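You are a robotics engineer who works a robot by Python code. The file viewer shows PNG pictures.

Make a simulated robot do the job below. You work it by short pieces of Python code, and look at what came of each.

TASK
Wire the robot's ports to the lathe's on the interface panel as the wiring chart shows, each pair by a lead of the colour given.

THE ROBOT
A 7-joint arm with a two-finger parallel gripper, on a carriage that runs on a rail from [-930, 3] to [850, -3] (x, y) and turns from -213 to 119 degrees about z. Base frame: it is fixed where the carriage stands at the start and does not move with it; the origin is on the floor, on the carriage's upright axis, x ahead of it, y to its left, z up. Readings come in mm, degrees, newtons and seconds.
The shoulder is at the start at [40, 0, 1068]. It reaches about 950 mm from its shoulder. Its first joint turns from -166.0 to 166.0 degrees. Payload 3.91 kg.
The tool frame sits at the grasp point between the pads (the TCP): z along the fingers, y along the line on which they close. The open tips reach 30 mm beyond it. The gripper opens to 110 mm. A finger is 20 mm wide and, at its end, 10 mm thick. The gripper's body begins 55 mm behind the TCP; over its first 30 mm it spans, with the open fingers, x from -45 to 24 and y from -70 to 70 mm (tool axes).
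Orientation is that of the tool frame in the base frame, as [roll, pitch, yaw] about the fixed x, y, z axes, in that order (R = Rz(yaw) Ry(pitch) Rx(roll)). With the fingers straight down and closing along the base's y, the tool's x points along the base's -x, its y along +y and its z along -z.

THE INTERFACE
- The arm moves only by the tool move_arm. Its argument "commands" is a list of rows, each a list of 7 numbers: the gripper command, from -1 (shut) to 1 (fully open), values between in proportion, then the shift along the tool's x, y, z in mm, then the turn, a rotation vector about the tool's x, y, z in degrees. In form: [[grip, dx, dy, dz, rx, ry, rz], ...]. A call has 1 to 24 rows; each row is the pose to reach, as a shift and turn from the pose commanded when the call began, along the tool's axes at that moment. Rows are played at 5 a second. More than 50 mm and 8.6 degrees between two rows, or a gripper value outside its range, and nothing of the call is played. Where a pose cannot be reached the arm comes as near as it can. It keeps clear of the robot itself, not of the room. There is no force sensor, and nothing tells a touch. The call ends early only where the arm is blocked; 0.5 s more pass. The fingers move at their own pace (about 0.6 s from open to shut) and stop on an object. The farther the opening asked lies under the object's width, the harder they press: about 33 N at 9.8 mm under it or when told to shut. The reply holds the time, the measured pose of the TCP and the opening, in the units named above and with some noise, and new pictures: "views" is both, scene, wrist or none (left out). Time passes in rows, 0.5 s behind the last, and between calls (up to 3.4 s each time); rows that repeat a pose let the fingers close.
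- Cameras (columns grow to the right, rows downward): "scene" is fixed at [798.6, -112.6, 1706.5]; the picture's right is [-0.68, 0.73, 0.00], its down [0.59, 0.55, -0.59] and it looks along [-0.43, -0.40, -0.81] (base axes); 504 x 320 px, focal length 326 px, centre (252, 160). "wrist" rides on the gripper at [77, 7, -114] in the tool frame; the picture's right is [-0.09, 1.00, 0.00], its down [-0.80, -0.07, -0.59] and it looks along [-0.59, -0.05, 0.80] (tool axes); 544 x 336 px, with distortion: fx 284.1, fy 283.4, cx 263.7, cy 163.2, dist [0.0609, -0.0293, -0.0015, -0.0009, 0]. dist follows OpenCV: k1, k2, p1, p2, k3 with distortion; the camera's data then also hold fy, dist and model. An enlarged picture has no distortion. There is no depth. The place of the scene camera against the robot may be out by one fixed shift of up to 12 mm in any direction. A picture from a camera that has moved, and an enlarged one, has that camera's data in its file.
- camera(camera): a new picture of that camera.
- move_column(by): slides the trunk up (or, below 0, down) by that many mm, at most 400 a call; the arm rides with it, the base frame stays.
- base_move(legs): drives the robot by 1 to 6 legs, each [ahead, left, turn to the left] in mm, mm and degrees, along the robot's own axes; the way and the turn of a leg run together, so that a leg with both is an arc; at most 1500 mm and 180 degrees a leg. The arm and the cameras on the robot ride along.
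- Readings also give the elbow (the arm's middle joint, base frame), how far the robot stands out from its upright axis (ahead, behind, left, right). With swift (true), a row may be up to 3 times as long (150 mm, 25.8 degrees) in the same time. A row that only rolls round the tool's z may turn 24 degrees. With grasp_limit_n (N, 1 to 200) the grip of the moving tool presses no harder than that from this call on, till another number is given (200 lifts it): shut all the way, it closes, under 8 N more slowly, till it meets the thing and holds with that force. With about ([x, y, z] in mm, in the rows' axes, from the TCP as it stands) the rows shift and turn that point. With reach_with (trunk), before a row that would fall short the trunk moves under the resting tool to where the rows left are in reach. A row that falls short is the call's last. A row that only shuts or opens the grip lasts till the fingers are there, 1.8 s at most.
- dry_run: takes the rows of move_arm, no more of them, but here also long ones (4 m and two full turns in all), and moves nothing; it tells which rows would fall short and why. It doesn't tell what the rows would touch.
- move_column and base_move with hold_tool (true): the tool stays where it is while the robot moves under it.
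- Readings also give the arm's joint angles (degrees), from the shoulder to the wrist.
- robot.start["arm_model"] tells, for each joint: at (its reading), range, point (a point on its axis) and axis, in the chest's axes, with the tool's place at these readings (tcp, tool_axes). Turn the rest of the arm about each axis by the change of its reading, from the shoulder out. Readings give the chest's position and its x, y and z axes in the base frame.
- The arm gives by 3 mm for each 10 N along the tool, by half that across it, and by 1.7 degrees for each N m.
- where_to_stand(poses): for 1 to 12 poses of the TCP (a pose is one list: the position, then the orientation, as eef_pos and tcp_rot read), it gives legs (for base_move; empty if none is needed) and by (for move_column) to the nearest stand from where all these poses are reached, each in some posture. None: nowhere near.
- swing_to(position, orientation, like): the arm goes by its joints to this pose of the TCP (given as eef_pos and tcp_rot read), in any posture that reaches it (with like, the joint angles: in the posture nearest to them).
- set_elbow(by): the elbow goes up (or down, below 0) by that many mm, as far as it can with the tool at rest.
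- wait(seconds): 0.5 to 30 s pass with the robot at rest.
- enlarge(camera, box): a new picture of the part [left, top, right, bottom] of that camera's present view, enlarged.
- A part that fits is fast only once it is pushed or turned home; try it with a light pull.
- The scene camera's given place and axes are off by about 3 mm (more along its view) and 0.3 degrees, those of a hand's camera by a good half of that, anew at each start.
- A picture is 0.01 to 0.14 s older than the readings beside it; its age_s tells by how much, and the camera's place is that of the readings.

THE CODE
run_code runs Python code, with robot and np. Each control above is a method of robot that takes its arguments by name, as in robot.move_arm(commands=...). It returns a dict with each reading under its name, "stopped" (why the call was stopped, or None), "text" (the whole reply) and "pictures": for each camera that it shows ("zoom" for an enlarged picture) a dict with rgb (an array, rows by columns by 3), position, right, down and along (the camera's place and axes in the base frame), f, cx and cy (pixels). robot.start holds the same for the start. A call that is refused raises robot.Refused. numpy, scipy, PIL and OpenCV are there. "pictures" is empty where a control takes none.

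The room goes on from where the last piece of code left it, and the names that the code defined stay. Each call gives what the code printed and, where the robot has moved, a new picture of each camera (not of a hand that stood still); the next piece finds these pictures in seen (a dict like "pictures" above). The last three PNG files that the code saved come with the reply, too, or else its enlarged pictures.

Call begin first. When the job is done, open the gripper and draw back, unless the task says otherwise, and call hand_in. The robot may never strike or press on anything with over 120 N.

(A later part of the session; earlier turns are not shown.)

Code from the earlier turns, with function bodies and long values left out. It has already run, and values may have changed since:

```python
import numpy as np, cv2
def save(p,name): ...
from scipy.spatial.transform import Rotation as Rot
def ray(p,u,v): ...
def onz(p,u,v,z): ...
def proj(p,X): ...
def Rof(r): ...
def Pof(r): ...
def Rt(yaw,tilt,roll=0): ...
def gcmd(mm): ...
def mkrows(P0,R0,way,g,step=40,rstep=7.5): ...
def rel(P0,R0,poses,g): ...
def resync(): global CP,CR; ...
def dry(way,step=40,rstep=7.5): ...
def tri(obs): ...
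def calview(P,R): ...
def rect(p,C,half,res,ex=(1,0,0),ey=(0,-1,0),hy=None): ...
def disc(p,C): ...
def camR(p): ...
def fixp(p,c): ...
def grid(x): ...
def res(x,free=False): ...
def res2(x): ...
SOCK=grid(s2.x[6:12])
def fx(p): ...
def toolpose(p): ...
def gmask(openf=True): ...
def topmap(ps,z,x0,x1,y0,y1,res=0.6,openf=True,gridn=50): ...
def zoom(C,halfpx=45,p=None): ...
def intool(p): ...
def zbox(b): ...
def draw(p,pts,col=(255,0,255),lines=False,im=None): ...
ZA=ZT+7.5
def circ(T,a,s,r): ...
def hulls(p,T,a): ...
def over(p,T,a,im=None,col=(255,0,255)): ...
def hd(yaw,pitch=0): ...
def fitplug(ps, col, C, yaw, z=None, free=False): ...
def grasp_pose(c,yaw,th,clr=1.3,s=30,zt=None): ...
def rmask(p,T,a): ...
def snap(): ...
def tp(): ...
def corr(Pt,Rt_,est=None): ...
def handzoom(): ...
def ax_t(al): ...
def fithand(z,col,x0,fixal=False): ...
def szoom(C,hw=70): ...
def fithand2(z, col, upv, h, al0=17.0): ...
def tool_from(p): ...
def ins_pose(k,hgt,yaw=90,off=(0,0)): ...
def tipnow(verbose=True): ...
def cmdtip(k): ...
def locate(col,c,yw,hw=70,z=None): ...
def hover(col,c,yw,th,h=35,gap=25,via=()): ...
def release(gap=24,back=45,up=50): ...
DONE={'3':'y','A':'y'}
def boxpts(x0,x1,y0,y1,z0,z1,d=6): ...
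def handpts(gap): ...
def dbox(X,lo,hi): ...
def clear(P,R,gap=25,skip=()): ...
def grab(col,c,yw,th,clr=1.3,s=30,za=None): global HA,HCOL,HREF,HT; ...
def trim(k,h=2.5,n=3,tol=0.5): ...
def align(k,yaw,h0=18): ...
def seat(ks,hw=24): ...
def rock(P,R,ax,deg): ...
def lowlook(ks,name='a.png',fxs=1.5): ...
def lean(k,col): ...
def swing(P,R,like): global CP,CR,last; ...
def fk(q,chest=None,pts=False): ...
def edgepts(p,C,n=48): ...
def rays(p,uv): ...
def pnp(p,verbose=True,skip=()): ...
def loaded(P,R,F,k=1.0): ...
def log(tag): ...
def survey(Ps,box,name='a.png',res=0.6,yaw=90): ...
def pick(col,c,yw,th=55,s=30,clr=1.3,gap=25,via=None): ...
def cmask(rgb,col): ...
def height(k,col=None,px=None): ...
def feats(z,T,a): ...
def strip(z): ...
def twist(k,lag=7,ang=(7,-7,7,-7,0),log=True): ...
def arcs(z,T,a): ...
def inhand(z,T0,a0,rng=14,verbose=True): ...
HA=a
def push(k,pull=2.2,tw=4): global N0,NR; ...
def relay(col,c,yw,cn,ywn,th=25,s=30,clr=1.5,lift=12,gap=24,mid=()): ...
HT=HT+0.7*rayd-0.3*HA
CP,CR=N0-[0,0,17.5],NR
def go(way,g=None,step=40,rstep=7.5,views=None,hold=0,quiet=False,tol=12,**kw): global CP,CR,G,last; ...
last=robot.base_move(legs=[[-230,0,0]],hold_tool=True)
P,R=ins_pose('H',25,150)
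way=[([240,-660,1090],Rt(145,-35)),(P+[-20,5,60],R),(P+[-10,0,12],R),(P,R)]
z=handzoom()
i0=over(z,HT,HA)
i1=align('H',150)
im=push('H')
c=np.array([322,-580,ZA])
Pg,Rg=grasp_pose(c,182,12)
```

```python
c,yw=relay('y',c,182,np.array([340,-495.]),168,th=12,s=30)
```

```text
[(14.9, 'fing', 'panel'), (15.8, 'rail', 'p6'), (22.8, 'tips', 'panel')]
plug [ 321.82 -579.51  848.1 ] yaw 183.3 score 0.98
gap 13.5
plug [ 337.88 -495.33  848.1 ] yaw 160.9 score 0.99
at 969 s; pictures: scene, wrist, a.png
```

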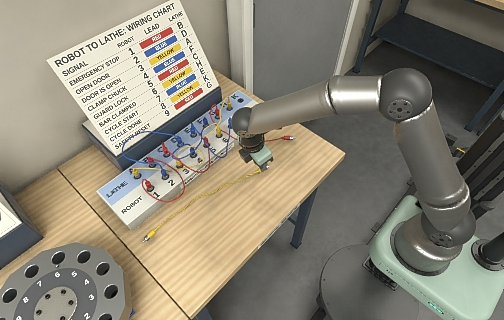

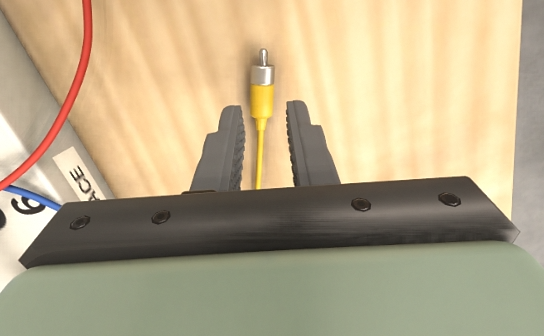

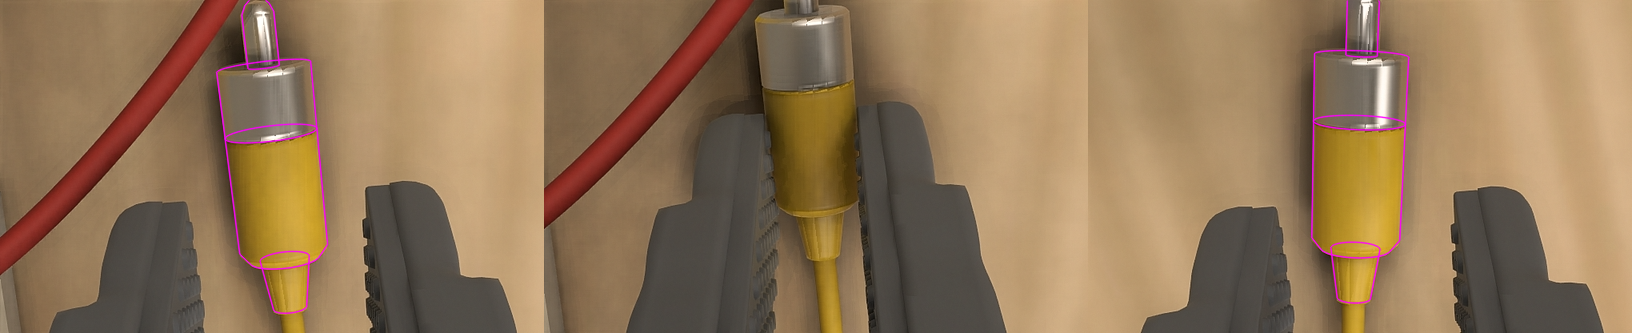

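```python
ims=pick('y',c,yw,th=55,s=30,gap=25,via=[(grasp_pose(c,yw,30)[0]+[0,0,55],Rt(yw,30))])
z=handzoom(); inhand(z,HT,HA); save(np.hstack(ims),'a.png')
way=[([250,-440,935],Rt(163,45)),([110,-395,935],Rt(165,35))]; dry(way)
go(way,step=14,rstep=5,hold=2,views='both',quiet=True); save(szoom([330,-520,860],100),'b.png')
```

```text
[(21.4, 'house', 'bench'), (28.6, 'body', 'panel'), (31.1, 'rail', 'panel')]
plug [ 340.05 -495.39  848.1 ] yaw 160.7 score 0.97
plug [ 337.59 -495.91  848.1 ] yaw 160.6 score 0.95
grab err [ 0.53  1.59 -0.48] [ 0.43  1.59 -0.48] gap 13.4 HT [10.95  0.18 48.39] sc 0.84 [15.94  0.18]
inhand pitch -0.5 slip -0.15 score 1.46 [0.35 0.32 0.38 0.38 0.31] alt 3.5 1.33
every row is in reach
at 980 s; pictures: scene, wrist, a.png, b.png
```

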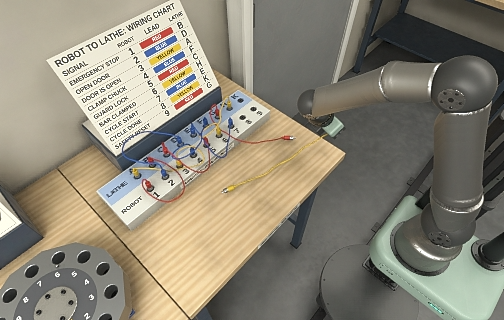

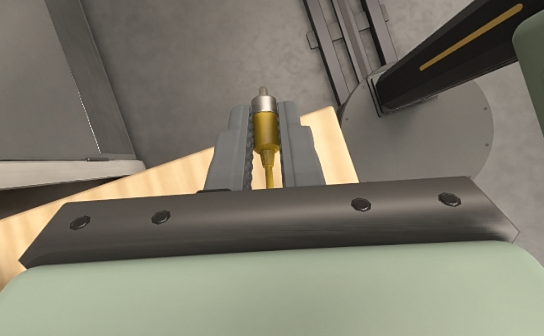

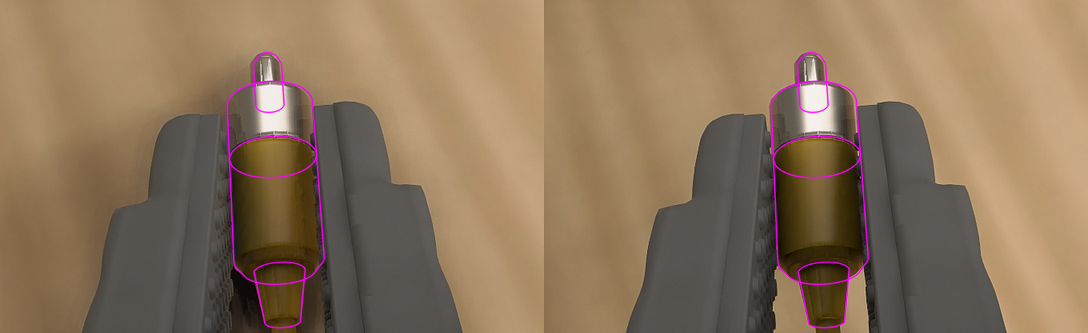

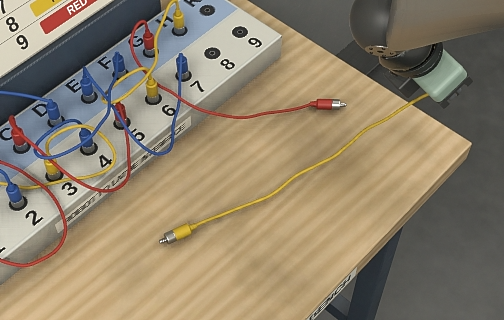

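```python
HT[1]=-0.15
P,R=ins_pose('8',25,140); print(clear(*ins_pose('8',-9,140)))
go([([190,-450,1020],Rt(162,5)),([220,-550,1040],Rt(150,-28)),(P+[-15,25,55],R),(P+[-5,5,10],R),(P,R)],step=15,rstep=5,hold=2,quiet=True)
save(szoom([320,-590,890],90),'b.png')
z=handzoom(); inhand(z,HT,HA); i0=over(z,HT,HA)
i1=align('8',140); save(np.hstack([i0,i1]),'a.png')
```

```text
[(6.7, 'tips', 'panel'), (26.0, 'fing', 'panel'), (29.4, 'tips', 'p7')]
inhand pitch -1.5 slip -0.30 score 1.38 [0.39 0.24 0.33 0.34 0.36] alt 2.0 1.09
tip [0.57 0.39 4.  ]
tip [-0.11 -0.32  2.98]
pnp D5678H9K 240 [ 0.39 -0.52  0.37  0.05  0.04  0.05  0.1 ] med 0.08
at 990 s; pictures: scene, wrist, b.png, a.png
```

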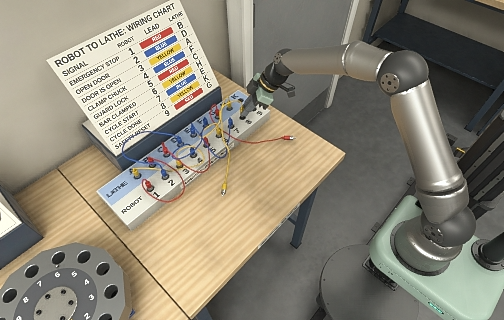

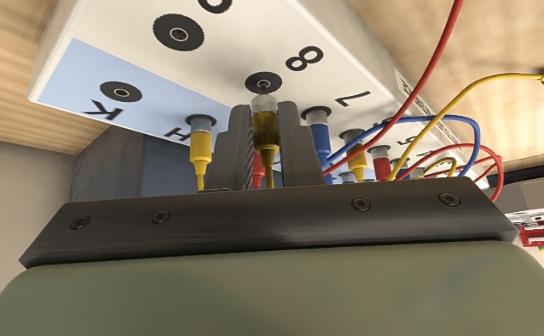

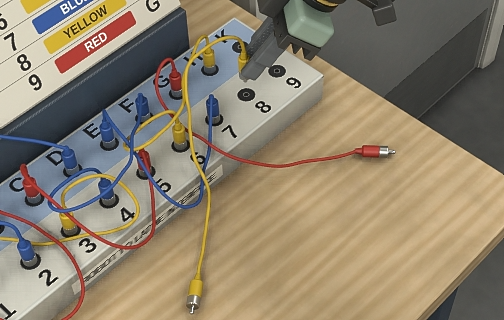

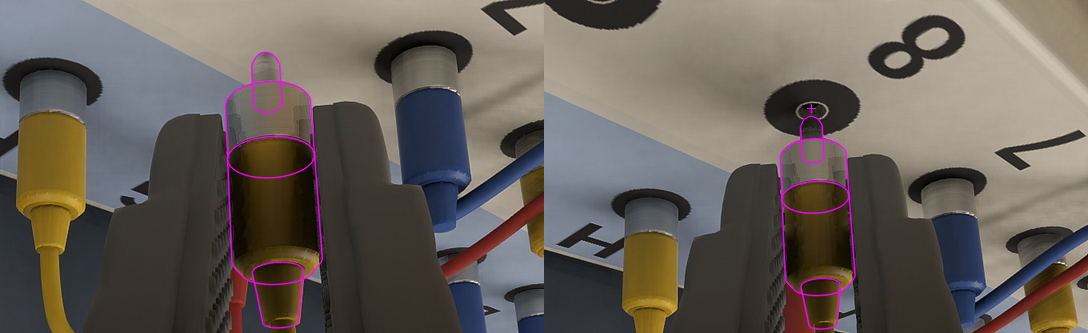

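```python
im=push('8'); save(im,'a.png')
```

```text
d3:(-0.1,0.3,-0.92) d8:(-0.1,0.2,-4.24) d11:(-0.1,0.2,-7.59) d13:(-0.1,0.1,-8.47) d15:(-0.1,0.2,-8.46) d18:(-0.1,0.2,-8.45)
 pulled [-0.18  0.2  -8.42]
 height (11.55, 0.11, 9)
at 1003 s; pictures: scene, wrist, a.png
```

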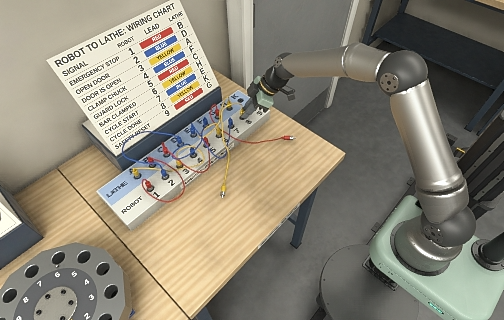

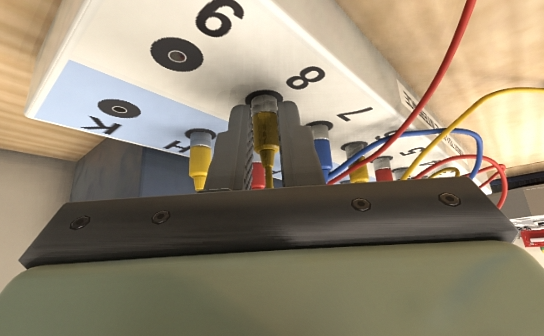

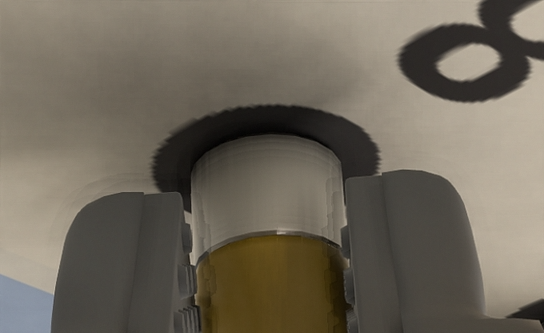

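```python
DONE['8']='y'
p=release(gap=23,back=40,up=70)
go([([150,-540,1050],Rt(120,-15))],quiet=True)
save(szoom([310,-590,890],90),'b.png')
SV=survey([[220,-530,1040],[420,-530,1060]],(100,560,-640,-400),res=0.55)
```

```text
at 1012 s; pictures: scene, wrist, b.png, a.png
```

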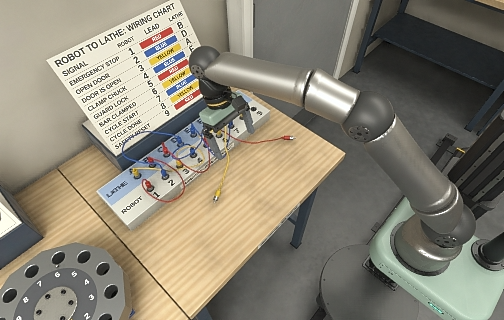

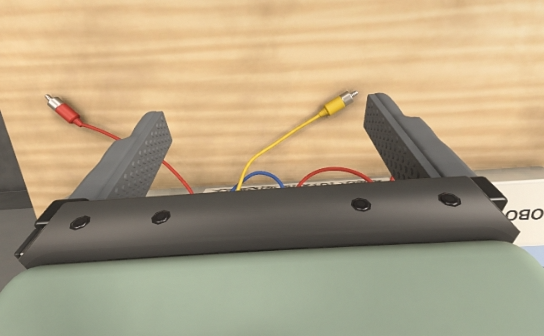

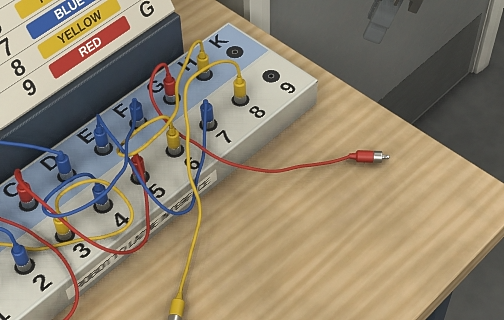

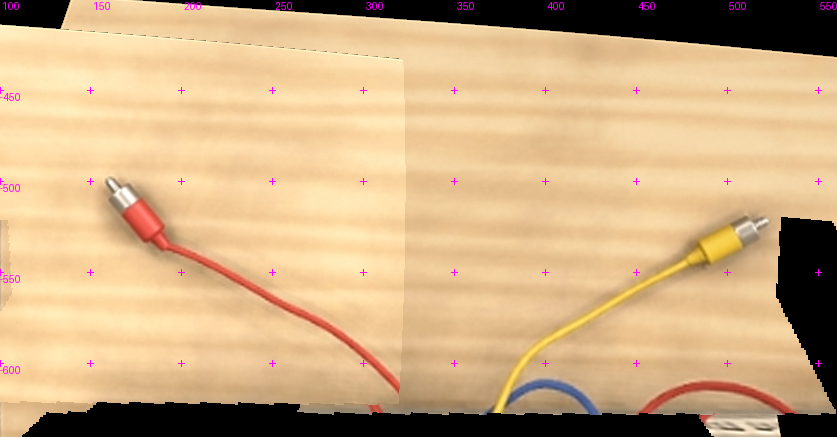

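```python
for th in (55,50,45,42): print(th,clear(*grasp_pose(np.array([178,-521,ZA]),130,th)),'|',clear(*grasp_pose(np.array([496,-535,ZA]),27,th)))
Pg,Rg=grasp_pose(np.array([178,-521,ZA]),130,45); dry([([200,-520,1040],Rt(125,25)),(Pg+[0,0,110],Rt(130,30)),(Pg+[0,0,35],Rg),(Pg,Rg)])
```

```text
55 [(-2.4, 'rail', 'panel'), (-1.5, 'house', 'panel'), (-0.4, 'wrist', 'p7')] | [(-5.8, 'rail', 'panel'), (4.8, 'body', 'panel'), (5.6, 'body', 'p5')]
50 [(2.0, 'rail', 'panel'), (6.2, 'house', 'panel'), (9.9, 'body', 'p8')] | [(0.8, 'rail', 'panel'), (8.5, 'body', 'p5'), (14.0, 'body', 'panel')]
45 [(8.2, 'rail', 'panel'), (14.1, 'house', 'panel'), (21.3, 'body', 'p8')] | [(7.1, 'rail', 'panel'), (16.6, 'body', 'p5'), (22.7, 'body', 'panel')]
42 [(12.1, 'rail', 'panel'), (18.3, 'house', 'panel'), (27.6, 'body', 'panel')] | [(10.7, 'rail', 'panel'), (23.1, 'body', 'p5'), (27.1, 'house', 'panel')]
every row is in reach
at 1012 s; pictures: scene, wrist
```

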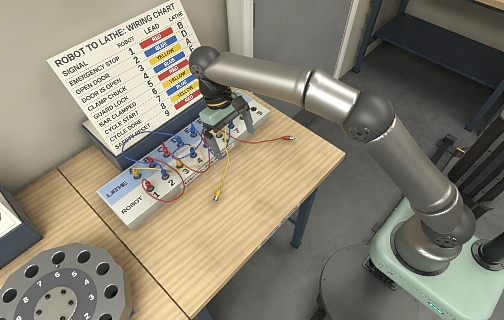

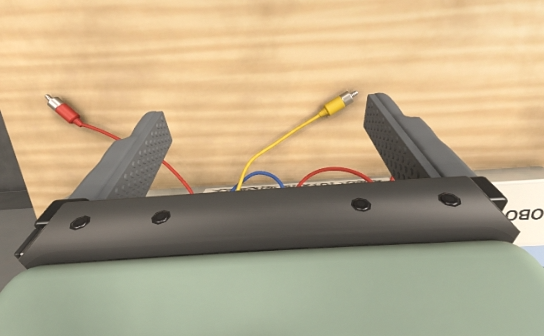

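```python
go(([200,-520,1040],Rt(125,25)),g=gcmd(24),quiet=True)
ims=pick('r',[178,-521],130,th=43,s=29.5,gap=24,via=[(Pg+[0,0,110],Rt(130,30))])
z=handzoom(); inhand(z,HT,HA); save(np.hstack(ims),'a.png')
P,R=ins_pose('9',25,135); print(clear(*ins_pose('9',-9,135)))
way=[([180,-530,1000],Rt(130,10)),([165,-580,1020],Rt(133,-30)),(P+[-12,25,40],R),(P,R)]; dry(way)
go(way,step=15,rstep=5,hold=2,views='both')
save(szoom([280,-640,900],75),'b.png')
```

```text
[(10.8, 'rail', 'panel'), (17.0, 'house', 'panel'), (26.0, 'body', 'panel')]
plug [ 178.84 -519.86  848.1 ] yaw 130.5 score 0.95
plug [ 178.28 -519.6   848.1 ] yaw 130.3 score 0.89
grab err [0.76 0.55 0.53] [0.76 0.57 0.43] gap 13.2 HT [16.33  0.3  46.41] sc 0.87 [13.47  0.44]
inhand pitch 2.0 slip -0.15 score 1.45 [0.38 0.3  0.38 0.3  0.35] alt 5.0 1.34
[(6.8, 'tips', 'panel'), (22.3, 'fing', 'panel'), (29.0, 'tips', 'p8')]
every row is in reach
at [ 165.6 -658.5  952. ] err [-0.1  -0.97 -1.54] 0.23 gap 13.1 J [116.5, 36.7, 16.6, 88.5, 49.3, 41.2, -94.7]
at 1026 s; pictures: scene, wrist, a.png, b.png
```

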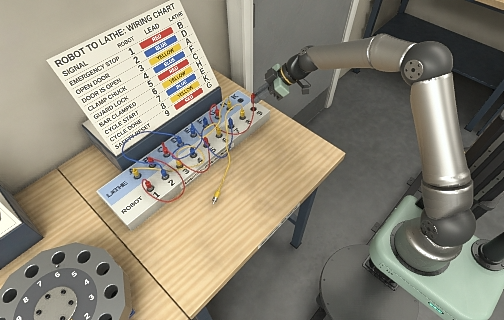

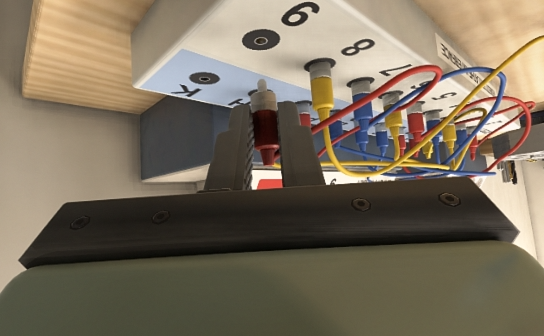

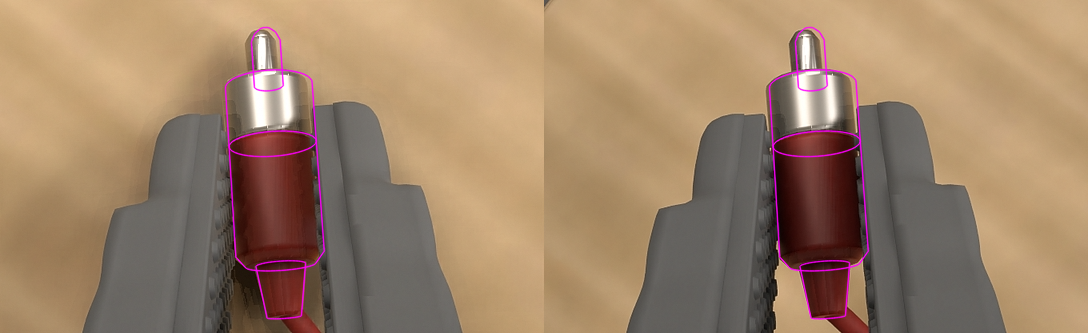

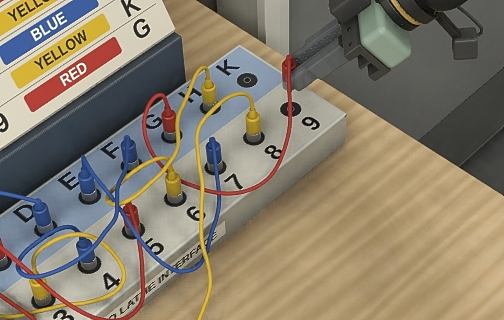

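```python
HT[1]=-0.45
z=handzoom(); inhand(z,HT,HA); i0=over(z,HT,HA)
i1=align('9',135); save(np.hstack([i0,i1]),'a.png')
im=push('9'); save(np.hstack([i0,i1,im]),'a.png')
```

```text
inhand pitch -0.5 slip -0.30 score 1.51 [0.39 0.3  0.38 0.37 0.37] alt -10.5 1.34
tip [0.52 1.11 4.27]
tip [-0.22  0.51  2.27]
tip [ 0.39 -0.25  2.19]
pnp 6F89K 151 [ 0.19  0.58  0.37  0.05  0.02 -0.03  0.05] med 0.09
 d3:(0.2,-0.0,-1.23) d8:(0.2,-0.1,-4.33) d11:(0.1,-0.1,-7.70) d13:(-0.0,-0.2,-8.61) d15:(-0.1,-0.2,-8.59) d18:(-0.1,-0.2,-8.65)
 pulled [-0.05 -0.16 -8.48]
 height (11.9, 0.07, 9)
at 1040 s; pictures: scene, wrist, a.png
```

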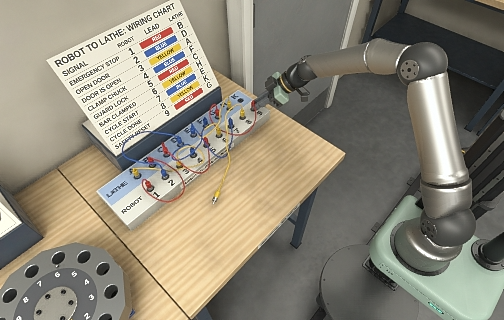

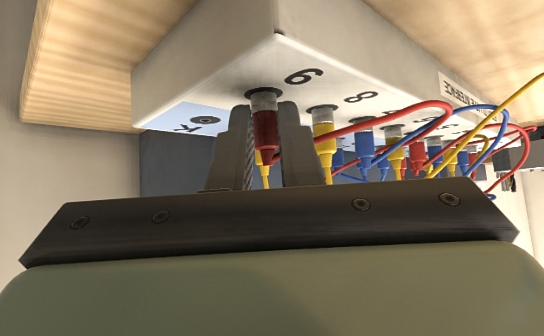

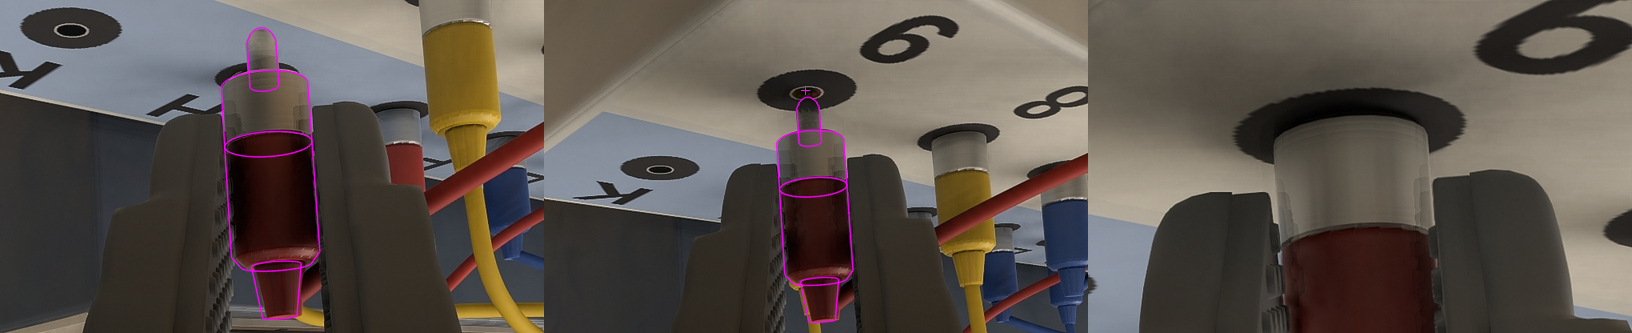

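```python
DONE['9']='r'
p=release(gap=23,back=40,up=60)
go([([170,-530,1060],Rt(115,-15))],quiet=True)
save(szoom([330,-620,890],90),'b.png')
SV=survey([[460,-520,1060]],(330,620,-640,-420),res=0.55,yaw=80)
```

```text
at 1047 s; pictures: scene, wrist, b.png, a.png
```

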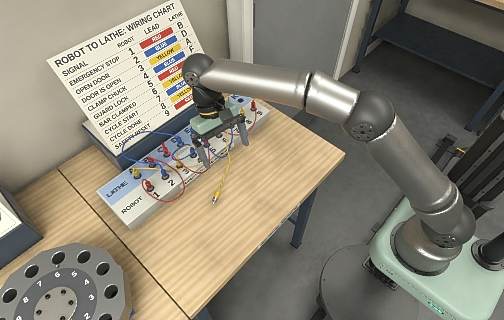

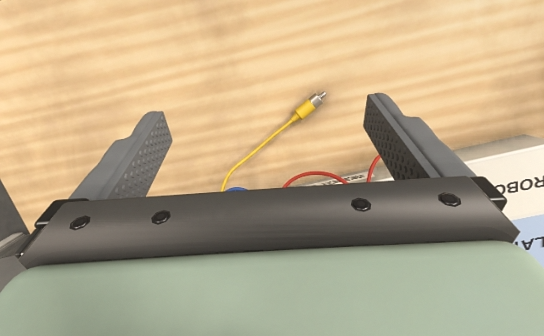

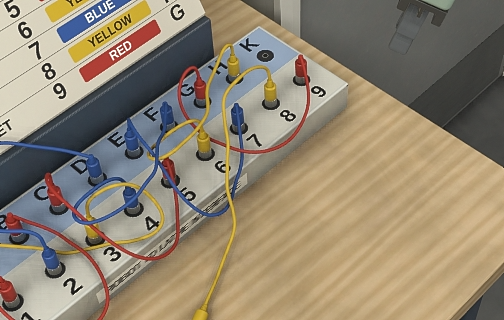

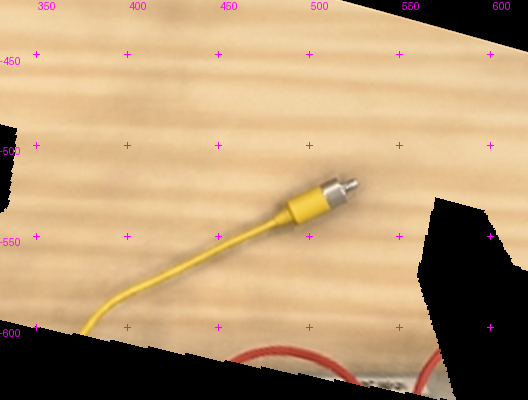

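```python
go((CP,CR),g=gcmd(24),quiet=True)
c,yw=relay('y',np.array([499,-533.]),27,np.array([445,-470.]),40,th=15,s=29)
for th in (55,50): print(th,clear(*grasp_pose(c,yw,th)))
```

```text
[(36.1, 'rail', 'panel'), (49.9, 'body', 'p4'), (50.7, 'house', 'panel')]
plug [ 499.49 -534.37  848.1 ] yaw 25.8 score 0.98
gap 13.7
plug [ 446.72 -467.01  848.1 ] yaw 55.2 score 0.98
55 [(21.4, 'house', 'bench'), (24.6, 'body', 'panel'), (26.4, 'wrist', 'p6')]
50 [(29.1, 'house', 'bench'), (34.9, 'body', 'panel'), (42.8, 'wrist', 'panel')]
at 1059 s; pictures: scene, wrist, a.png
```

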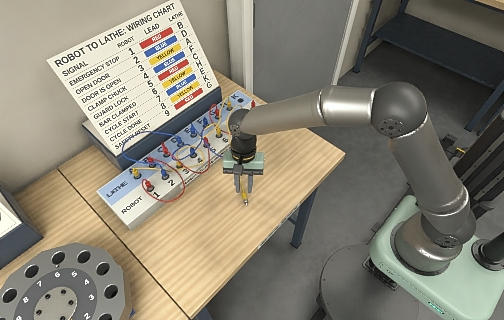

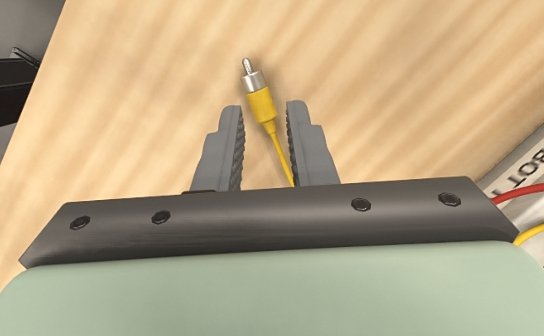

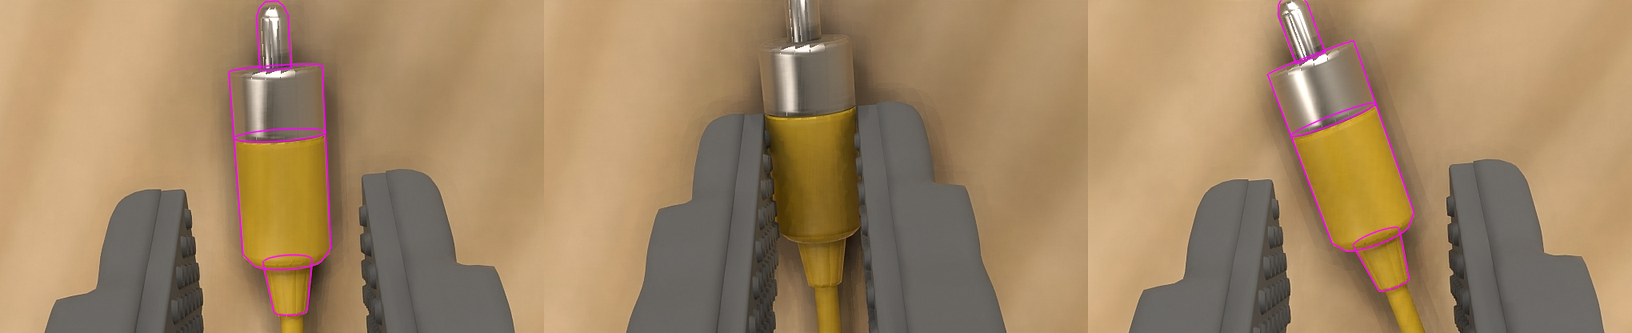

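```python
go((CP+[0,0,25],CR),quiet=True)
Pg,Rg=grasp_pose(c,yw,52); dry([(Pg+[0,0,35],Rg),(Pg,Rg)])
ims=pick('y',c,yw,th=52,s=30,gap=25,via=[(grasp_pose(c,yw,30)[0]+[0,0,60],Rt(yw,30))])
z=handzoom(); inhand(z,HT,HA); save(np.hstack(ims),'a.png')
P,R=ins_pose('K',25,155); print(clear(*ins_pose('K',-9,155)))
way=[([390,-500,1000],Rt(65,22)),([300,-560,1100],Rt(100,-12)),([190,-620,1110],Rt(135,-33)),(P+[-30,15,75],R),(P+[-12,0,15],R),(P,R)]; dry(way)
go(way,step=15,rstep=5,hold=2,views='both')
save(szoom([260,-670,920],75),'b.png')
```

```text
every row is in reach
[(26.1, 'house', 'bench'), (30.8, 'body', 'panel'), (37.1, 'wrist', 'p6')]
plug [ 448.47 -468.41  848.1 ] yaw 55.3 score 0.98
plug [ 447.1  -468.72  848.1 ] yaw 55.2 score 0.94
grab err [-0.13  0.02  0.27] [-0.14  0.12  0.17] gap 13.5 HT [12.   -0.07 48.59] sc 0.90 [15.72 -0.07]
inhand pitch -0.5 slip -0.30 score 1.51 [0.38 0.35 0.38 0.34 0.32] alt 2.5 1.50
[(7.0, 'tips', 'panel'), (17.6, 'fing', 'p9'), (25.5, 'fing', 'panel')]
every row is in reach
at [ 162.7 -727.9  956.8] err [-0.75  1.05  1.02] 0.29 gap 13.5 J [109.9, 56.3, 16.8, 47.3, 24.4, 69.8, -83.9]
at 1075 s; pictures: scene, wrist, a.png, b.png
```

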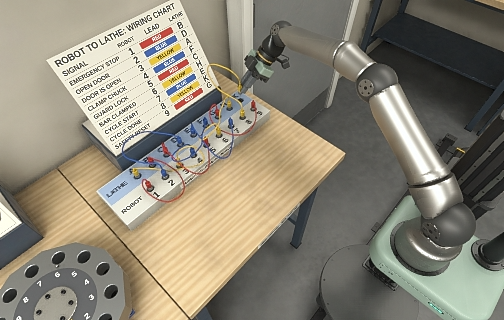

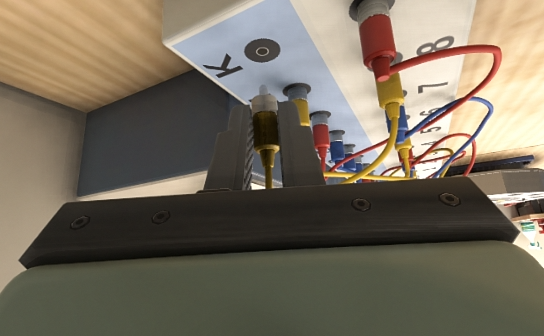

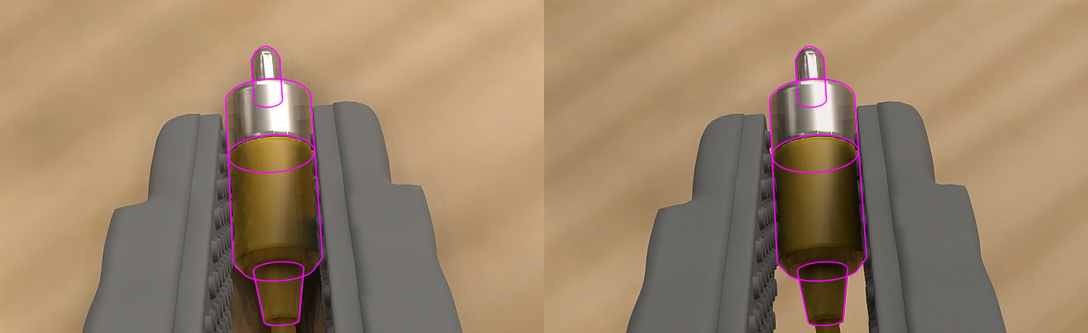

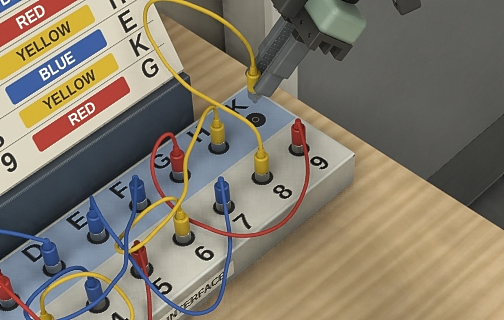

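```python
z=handzoom(); inhand(z,HT,HA); i0=over(z,HT,HA)
i1=align('K',155); save(np.hstack([i0,i1]),'a.png')
im=push('K'); save(np.hstack([i0,i1,im]),'a.png')
```

```text
inhand pitch 0.0 slip -0.15 score 1.32 [0.26 0.31 0.39 0.28 0.33] alt -3.0 1.12
tip [ 0.86 -0.3   4.06]
tip [-0.6  -0.22  3.06]
tip [0.08 0.46 3.14]
pnp E6FGH9K 132 [-1.11  0.51  0.64  0.06  0.14 -0.07  0.1 ] med 0.09
 d3:(0.3,0.1,-1.78) d8:(0.2,0.2,-4.53) d11:(0.1,0.2,-8.60) d13:(0.1,0.2,-8.70) d15:(0.1,0.2,-8.71) d18:(0.2,0.1,-8.67)
 pulled [ 0.07  0.24 -8.6 ]
 height (11.8, 0.13, 9)
at 1089 s; pictures: scene, wrist, a.png
```

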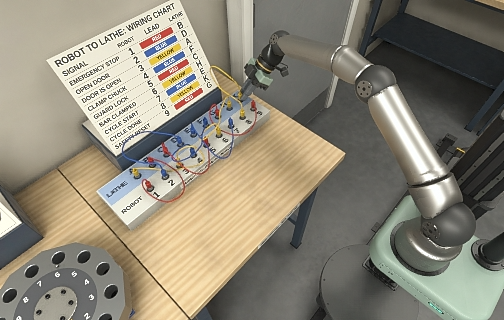

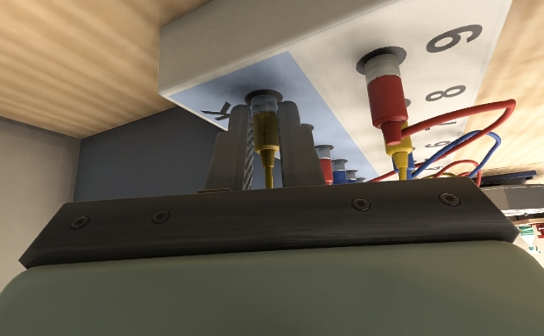

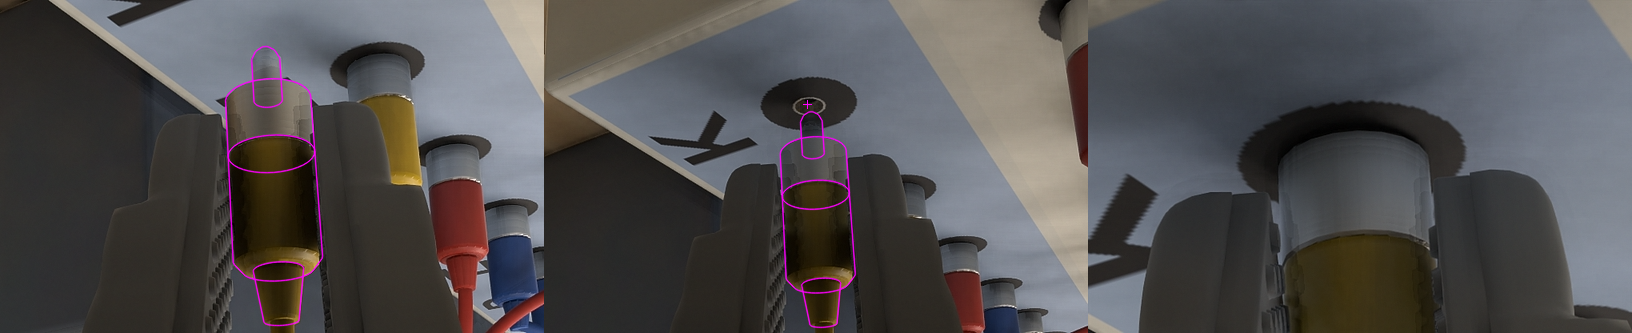

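```python
DONE['K']='y'
p=release(gap=23,back=40,up=70)
go([([130,-590,1050],Rt(130,-25)),([220,-520,1000],Rt(100,-33))],quiet=True)
HH={}
def inspect_at(x,ks,yaw=95,y=-555,z=960):
    go(([x,y,z],Rt(yaw,-36)),g=1,step=25,hold=2,quiet=True); px=pnp(snap()); ims=[]
    for k in ks:
        h=height(k,px=px); HH.setdefault(k,[]).append(h)
        zz=fixp(zoom(SOCK[k]+[0,0,16],45,px[0]),px[1]); u,v=proj(zz,SOCK[k]+[0,0,16]).astype(int); u=int(np.clip(u,90,454)); im=np.ascontiguousarray(zz['rgb'][::-1,::-1][:,544-u-90:544-u+90]); cv2.putText(im,k,(4,22),0,0.8,(255,0,255),2); ims.append(im); print(' ',k,h)
    return np.hstack(ims)
save(inspect_at(236,'9K8H7G'),'a.png')
last=robot.base_move(legs=[[200,0,0]]); resync(); print(last['stopped'],last['robot x, y, heading'])
save(inspect_at(400,'6F5E4D'),'b.png')
save(inspect_at(570,'3C2B1A'),'c.png')
```

```text
pnp C56F7G89 169 [-0.35 -0.15  1.02  0.01 -0.06  0.07  0.11] med 0.07
  9 (11.8, 0.24, 9)
  K (11.55, 1.34, 9)
  8 (11.6, 0.14, 9)
  H None
  7 (12.15, 0.19, 9)
  G (11.9, 0.1, 9)
None [373.4, 1.0, -0.3]
pnp 1A2C4D56F7G8H9K 278 [ 0.01 -0.78  0.94  0.04  0.11  0.    0.09] med 0.07
  6 (11.5, 0.2, 9)
  F (11.65, 1.52, 9)
  5 (11.55, 0.09, 9)
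  E (12.55, 2.04, 4)
  4 (11.92, 0.24, 8)
  D (11.9, 0.1, 9)
pnp 1A2C4D5E6F 169 [-1.16 -0.32  0.15  0.03  0.01  0.04  0.11] med 0.06
  3 (11.37, 0.09, 8)
  C (11.65, 0.67, 9)
  2 (11.85, 0.2, 9)
  B (12.72, 2.35, 4)
  1 (12.15, 0.09, 9)
  A (11.5, 0.06, 9)
at 1101 s; pictures: scene, wrist, a.png, b.png, c.png
```

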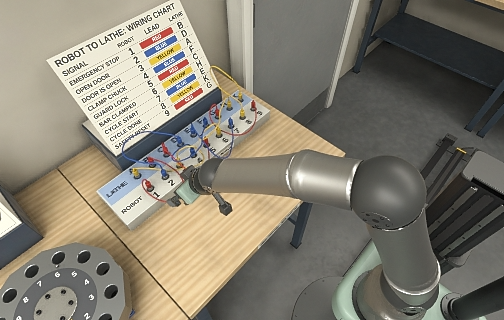

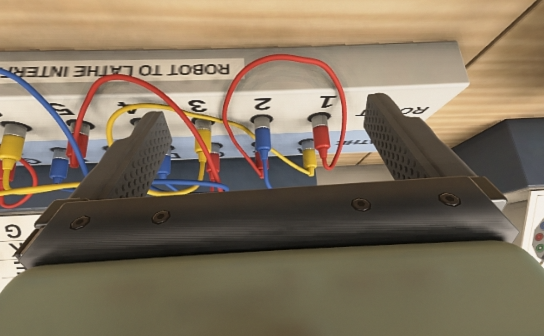

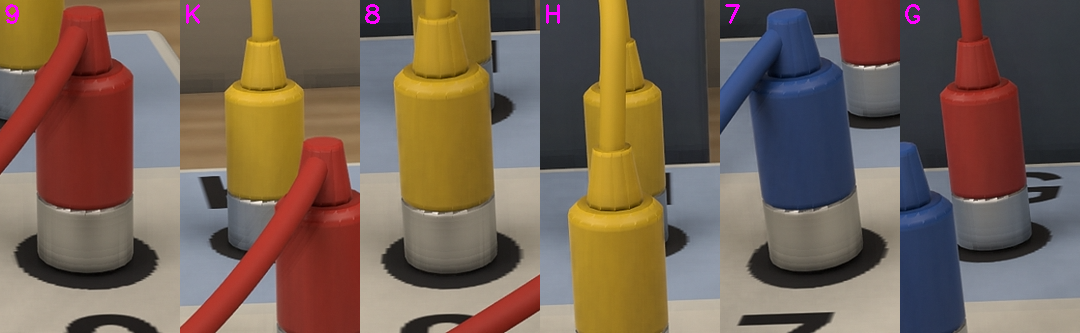

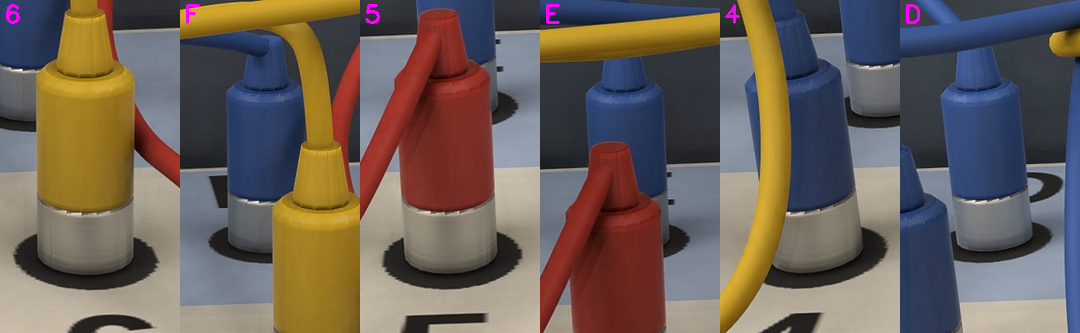

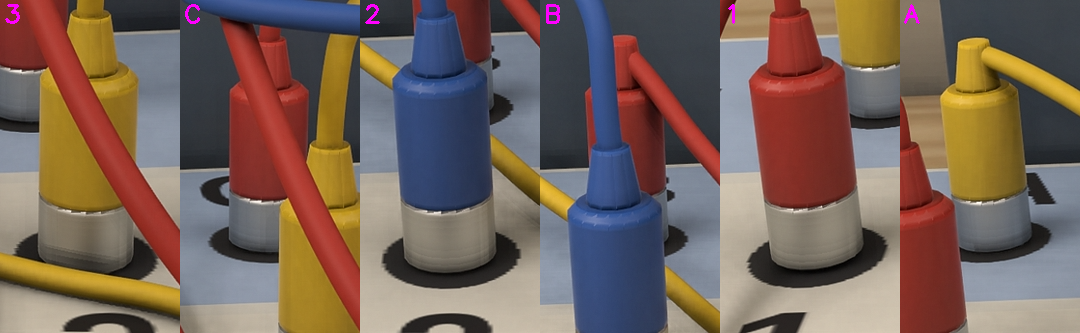

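```python
last=robot.move_column(by=-70,hold_tool=True); resync()
def inspect_low(x,ks,yaw=92):
    go(([x,-560,945],Rt(yaw,-50)),g=1,step=20,rstep=4,hold=2,quiet=True); print(last['joint angles']); px=pnp(snap()); ims=[]
    for k in ks:
        h=height(k,px=px)
        zz=fixp(zoom(SOCK[k]+[0,0,12],45,px[0]),px[1]); u,v=proj(zz,SOCK[k]+[0,0,10]).astype(int); u=int(np.clip(u,90,454)); v=int(np.clip(v,110,222))
        im=np.ascontiguousarray(zz['rgb'][v-110:v+110,u-90:u+90][::-1,::-1]); im=cv2.resize(im,None,fx=1.4,fy=1.4,interpolation=cv2.INTER_CUBIC); cv2.putText(im,k,(4,22),0,0.8,(255,0,255),2); ims.append(im); print(' ',k,h)
    return np.hstack(ims)
save(inspect_low(615,'2B1A'),'a.png')
save(inspect_low(475,'5E4D3C'),'b.png')
```

```text
[23.9, 21.0, -47.7, 112.0, -23.5, 7.1, 46.5]
pnp 1A2BCD5 128 [-0.84 -0.81 -1.5  -0.04  0.04 -0.02  0.07] med 0.07
  2 (11.75, 0.1, 9)
  B (13.57, 0.63, 4)
  1 (12.05, 0.13, 9)
  A (16.55, 0.0, 1)
[63.4, 10.6, -20.3, 119.4, -25.4, 1.0, 30.8]
pnp 1A2BC45E6 178 [-0.62 -0.57  0.12  0.01  0.12  0.02  0.05] med 0.09
  5 (11.5, 0.41, 9)
  E (11.6, 1.83, 6)
  4 (11.7, 0.23, 9)
  D None
  3 (11.4, 0.08, 9)
  C (11.8, 0.08, 6)
at 1106 s; pictures: scene, wrist, a.png, b.png
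```

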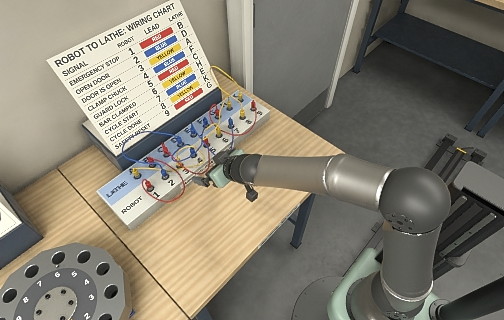

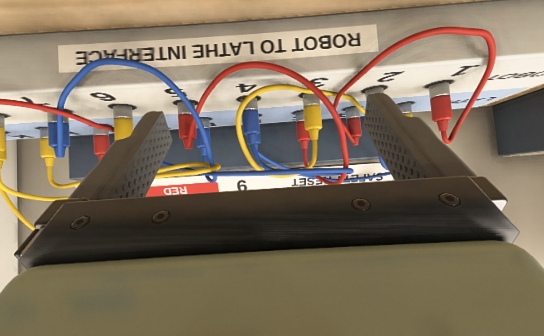

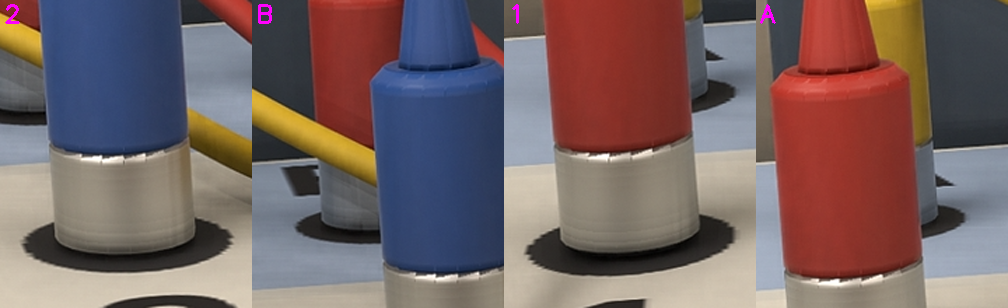

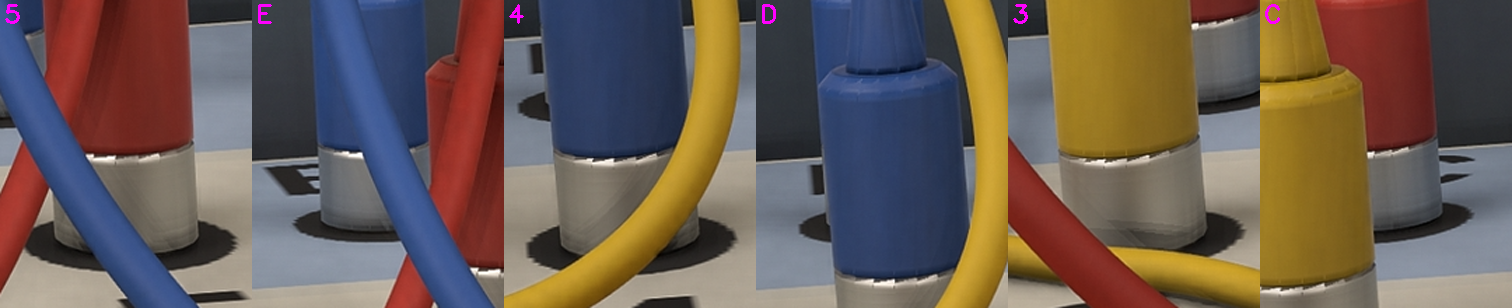

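```python
go([([520,-530,990],Rt(90,-35)),([620,-540,1010],Rt(75,-28))],step=20,rstep=4,quiet=True)
last=robot.base_move(legs=[[170,0,0]],hold_tool=True); resync(); print(last['stopped'],last['robot x, y, heading'],last['joint angles'])
way=[([680,-600,985],Rt(45,-35)),([680,-630,965],Rt(35,-38))]; dry(way); print(clear(*way[-1],110))
go(way,step=20,rstep=4,hold=2,views='both')
px=pnp(snap()); ims=[]
for k in '1AB2':
    h=height(k,px=px); print(k,h); zz=fixp(zoom(SOCK[k]+[0,0,12],45,px[0]),px[1]); u,v=proj(zz,SOCK[k]+[0,0,10]).astype(int); u=int(np.clip(u,100,444)); v=int(np.clip(v,110,222))
    ims.append(cv2.resize(np.ascontiguousarray(zz['rgb'][v-110:v+110,u-100:u+100][::-1,::-1]),None,fx=1.4,fy=1.4,interpolation=cv2.INTER_CUBIC))
save(np.hstack(ims),'a.png')
```

```text
None [543.9, -2.3, -0.2] [74.2, 9.2, -8.6, 100.7, -12.3, 44.5, 28.9]
every row is in reach
[(50.2, 'tips', 'panel'), (57.5, 'tips', 'p1'), (68.7, 'fing', 'panel')]
at [ 680.  -631.2  965. ] err [ 0.  -1.2  0. ] 0.19 gap 110.1 J [57.5, 33.7, -19.5, 76.1, -28.9, 61.9, 83.4]
pnp 1A2B4D5EF 200 [-1.61 -0.02  0.17  0.06  0.03  0.1   0.06] med 0.06
1 (11.22, 2.13, 8)
A (11.55, 0.09, 9)
B (17.45, 2.83, 7)
2 (11.75, 0.21, 9)
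at 1115 s; pictures: scene, wrist, a.png
```

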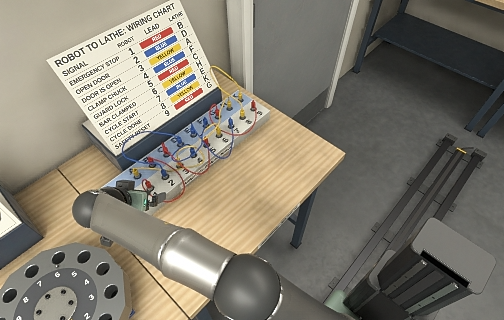

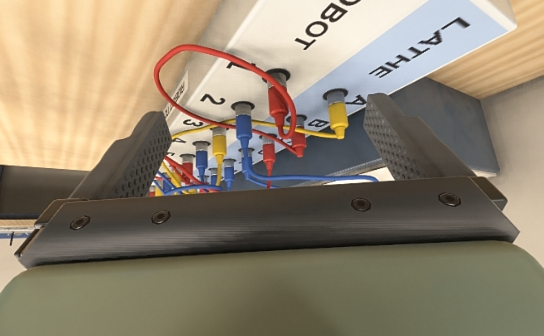

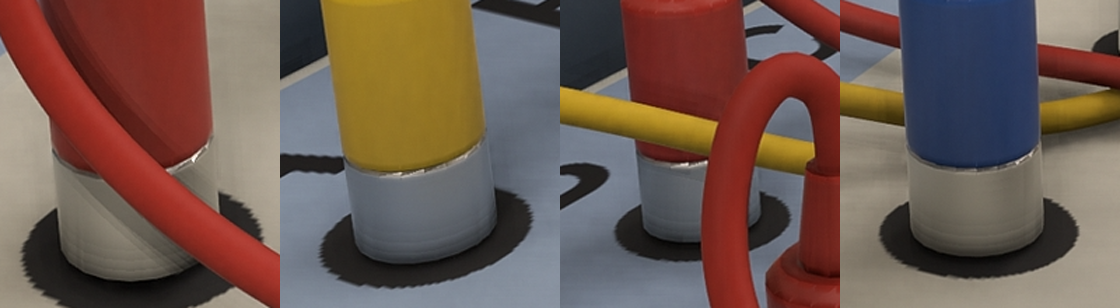

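```python
HT=np.array([11.3,0,49.8]); HA=ax_t(55); HCOL='r'
P,R=ins_pose('1',-8.3,112); print(clear(P,R,25,skip='1'))
go([([660,-580,1000],Rt(70,-35))],step=20,rstep=5,quiet=True)
go([(P-R[:,2]*85,R),(P-R[:,2]*35,R)],g=gcmd(24),step=15,rstep=5,hold=2,views='both'); save(last['pictures']['wrist'],'a.png')
Pe,Re,T,A,x=tipnow(); go(corr(P,R,(Pe,Re)),step=8,hold=2,quiet=True)
trim('1',h=-8.3,n=3,tol=0.5)
save(handzoom(),'b.png')
```

```text
[(8.7, 'tips', 'panel'), (11.5, 'fing', 'p2'), (19.5, 'tips', 'p2')]
at [ 615.6 -639.   953.2] err [0.79 0.33 0.49] 0.10 gap 24.2 J [100.3, 23.9, 12.4, 91.6, 14.2, 33.3, -32.4]
pnp 12CD 86 [-0.65 -0.24 -0.33  0.08 -0.08  0.03  0.06] med 0.09
tip [-0.93 -0.04 -7.63]
tip [-0.37 -0.67 -8.3 ]
tip [-0.34 -0.67 -8.3 ]
tip [ 0.22  0.28 -8.35]
at 1124 s; pictures: scene, wrist, a.png, b.png
```

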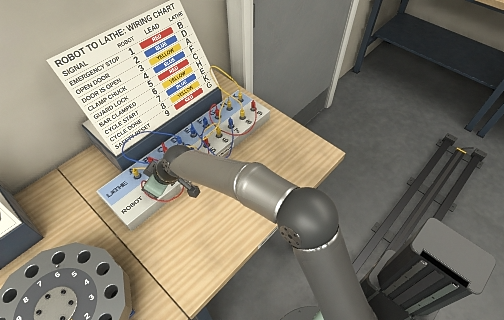

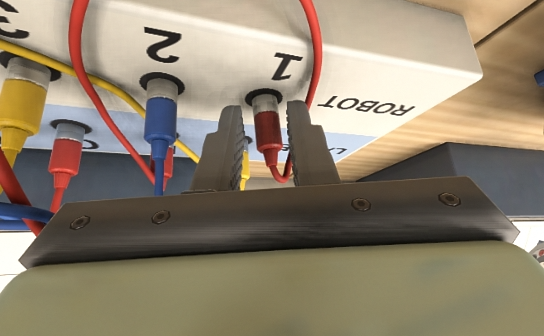

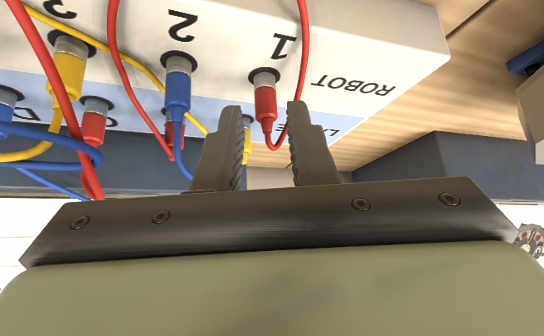

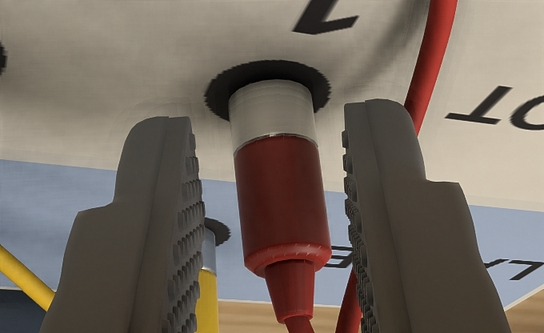

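```python
ims=[zbox([220,72,310,128])['rgb'][:260,140:400]]
go((CP,CR),g=-1,hold=2); N0,NR=CP.copy(),CR.copy(); Tc=N0+NR@HT
def at(d,a=0):
    Q=Rot.from_euler('z',a,degrees=True).as_matrix(); return Tc-Q@NR@HT-[0,0,d],Q@NR
def lg(t): print(t,tipnow(False)[2]-SOCK['1'],height('1','r')); ims.append(zbox([220,72,310,128])['rgb'][:260,140:400])
lg('closed')
for d in (3,5):
    go([at(d),at(d,5),at(d,-5),at(d,5),at(d,-5),at(d)],step=2,rstep=2,hold=1,quiet=True); lg(d)
go(at(8.5),step=2,hold=2,quiet=True); lg(8.5)
go(at(-2),step=3,hold=2,quiet=True); lg('pull')
go(at(4),step=3,hold=2,quiet=True); go(at(0.5),step=3,hold=1,quiet=True)
save(np.hstack(ims),'a.png')
```

```text
at [ 622.2 -657.3  924.5] err [-1.26 -0.49  1.5 ] 0.43 gap 13.4 J [99.2, 27.9, 12.3, 90.4, 14.3, 29.8, -32.6]
closed [ 0.11  0.31 -8.4 ] (12.5, 0.06, 9)
3 [ 0.12  0.31 -8.58] (12.25, 0.08, 9)
5 [ 0.12  0.27 -8.57] (12.1, 0.06, 9)
8.5 [ 0.13  0.19 -8.64] (12.0, 0.07, 9)
pull [ 0.1   0.24 -8.58] (12.4, 0.07, 9)
at 1139 s; pictures: scene, wrist, a.png
```

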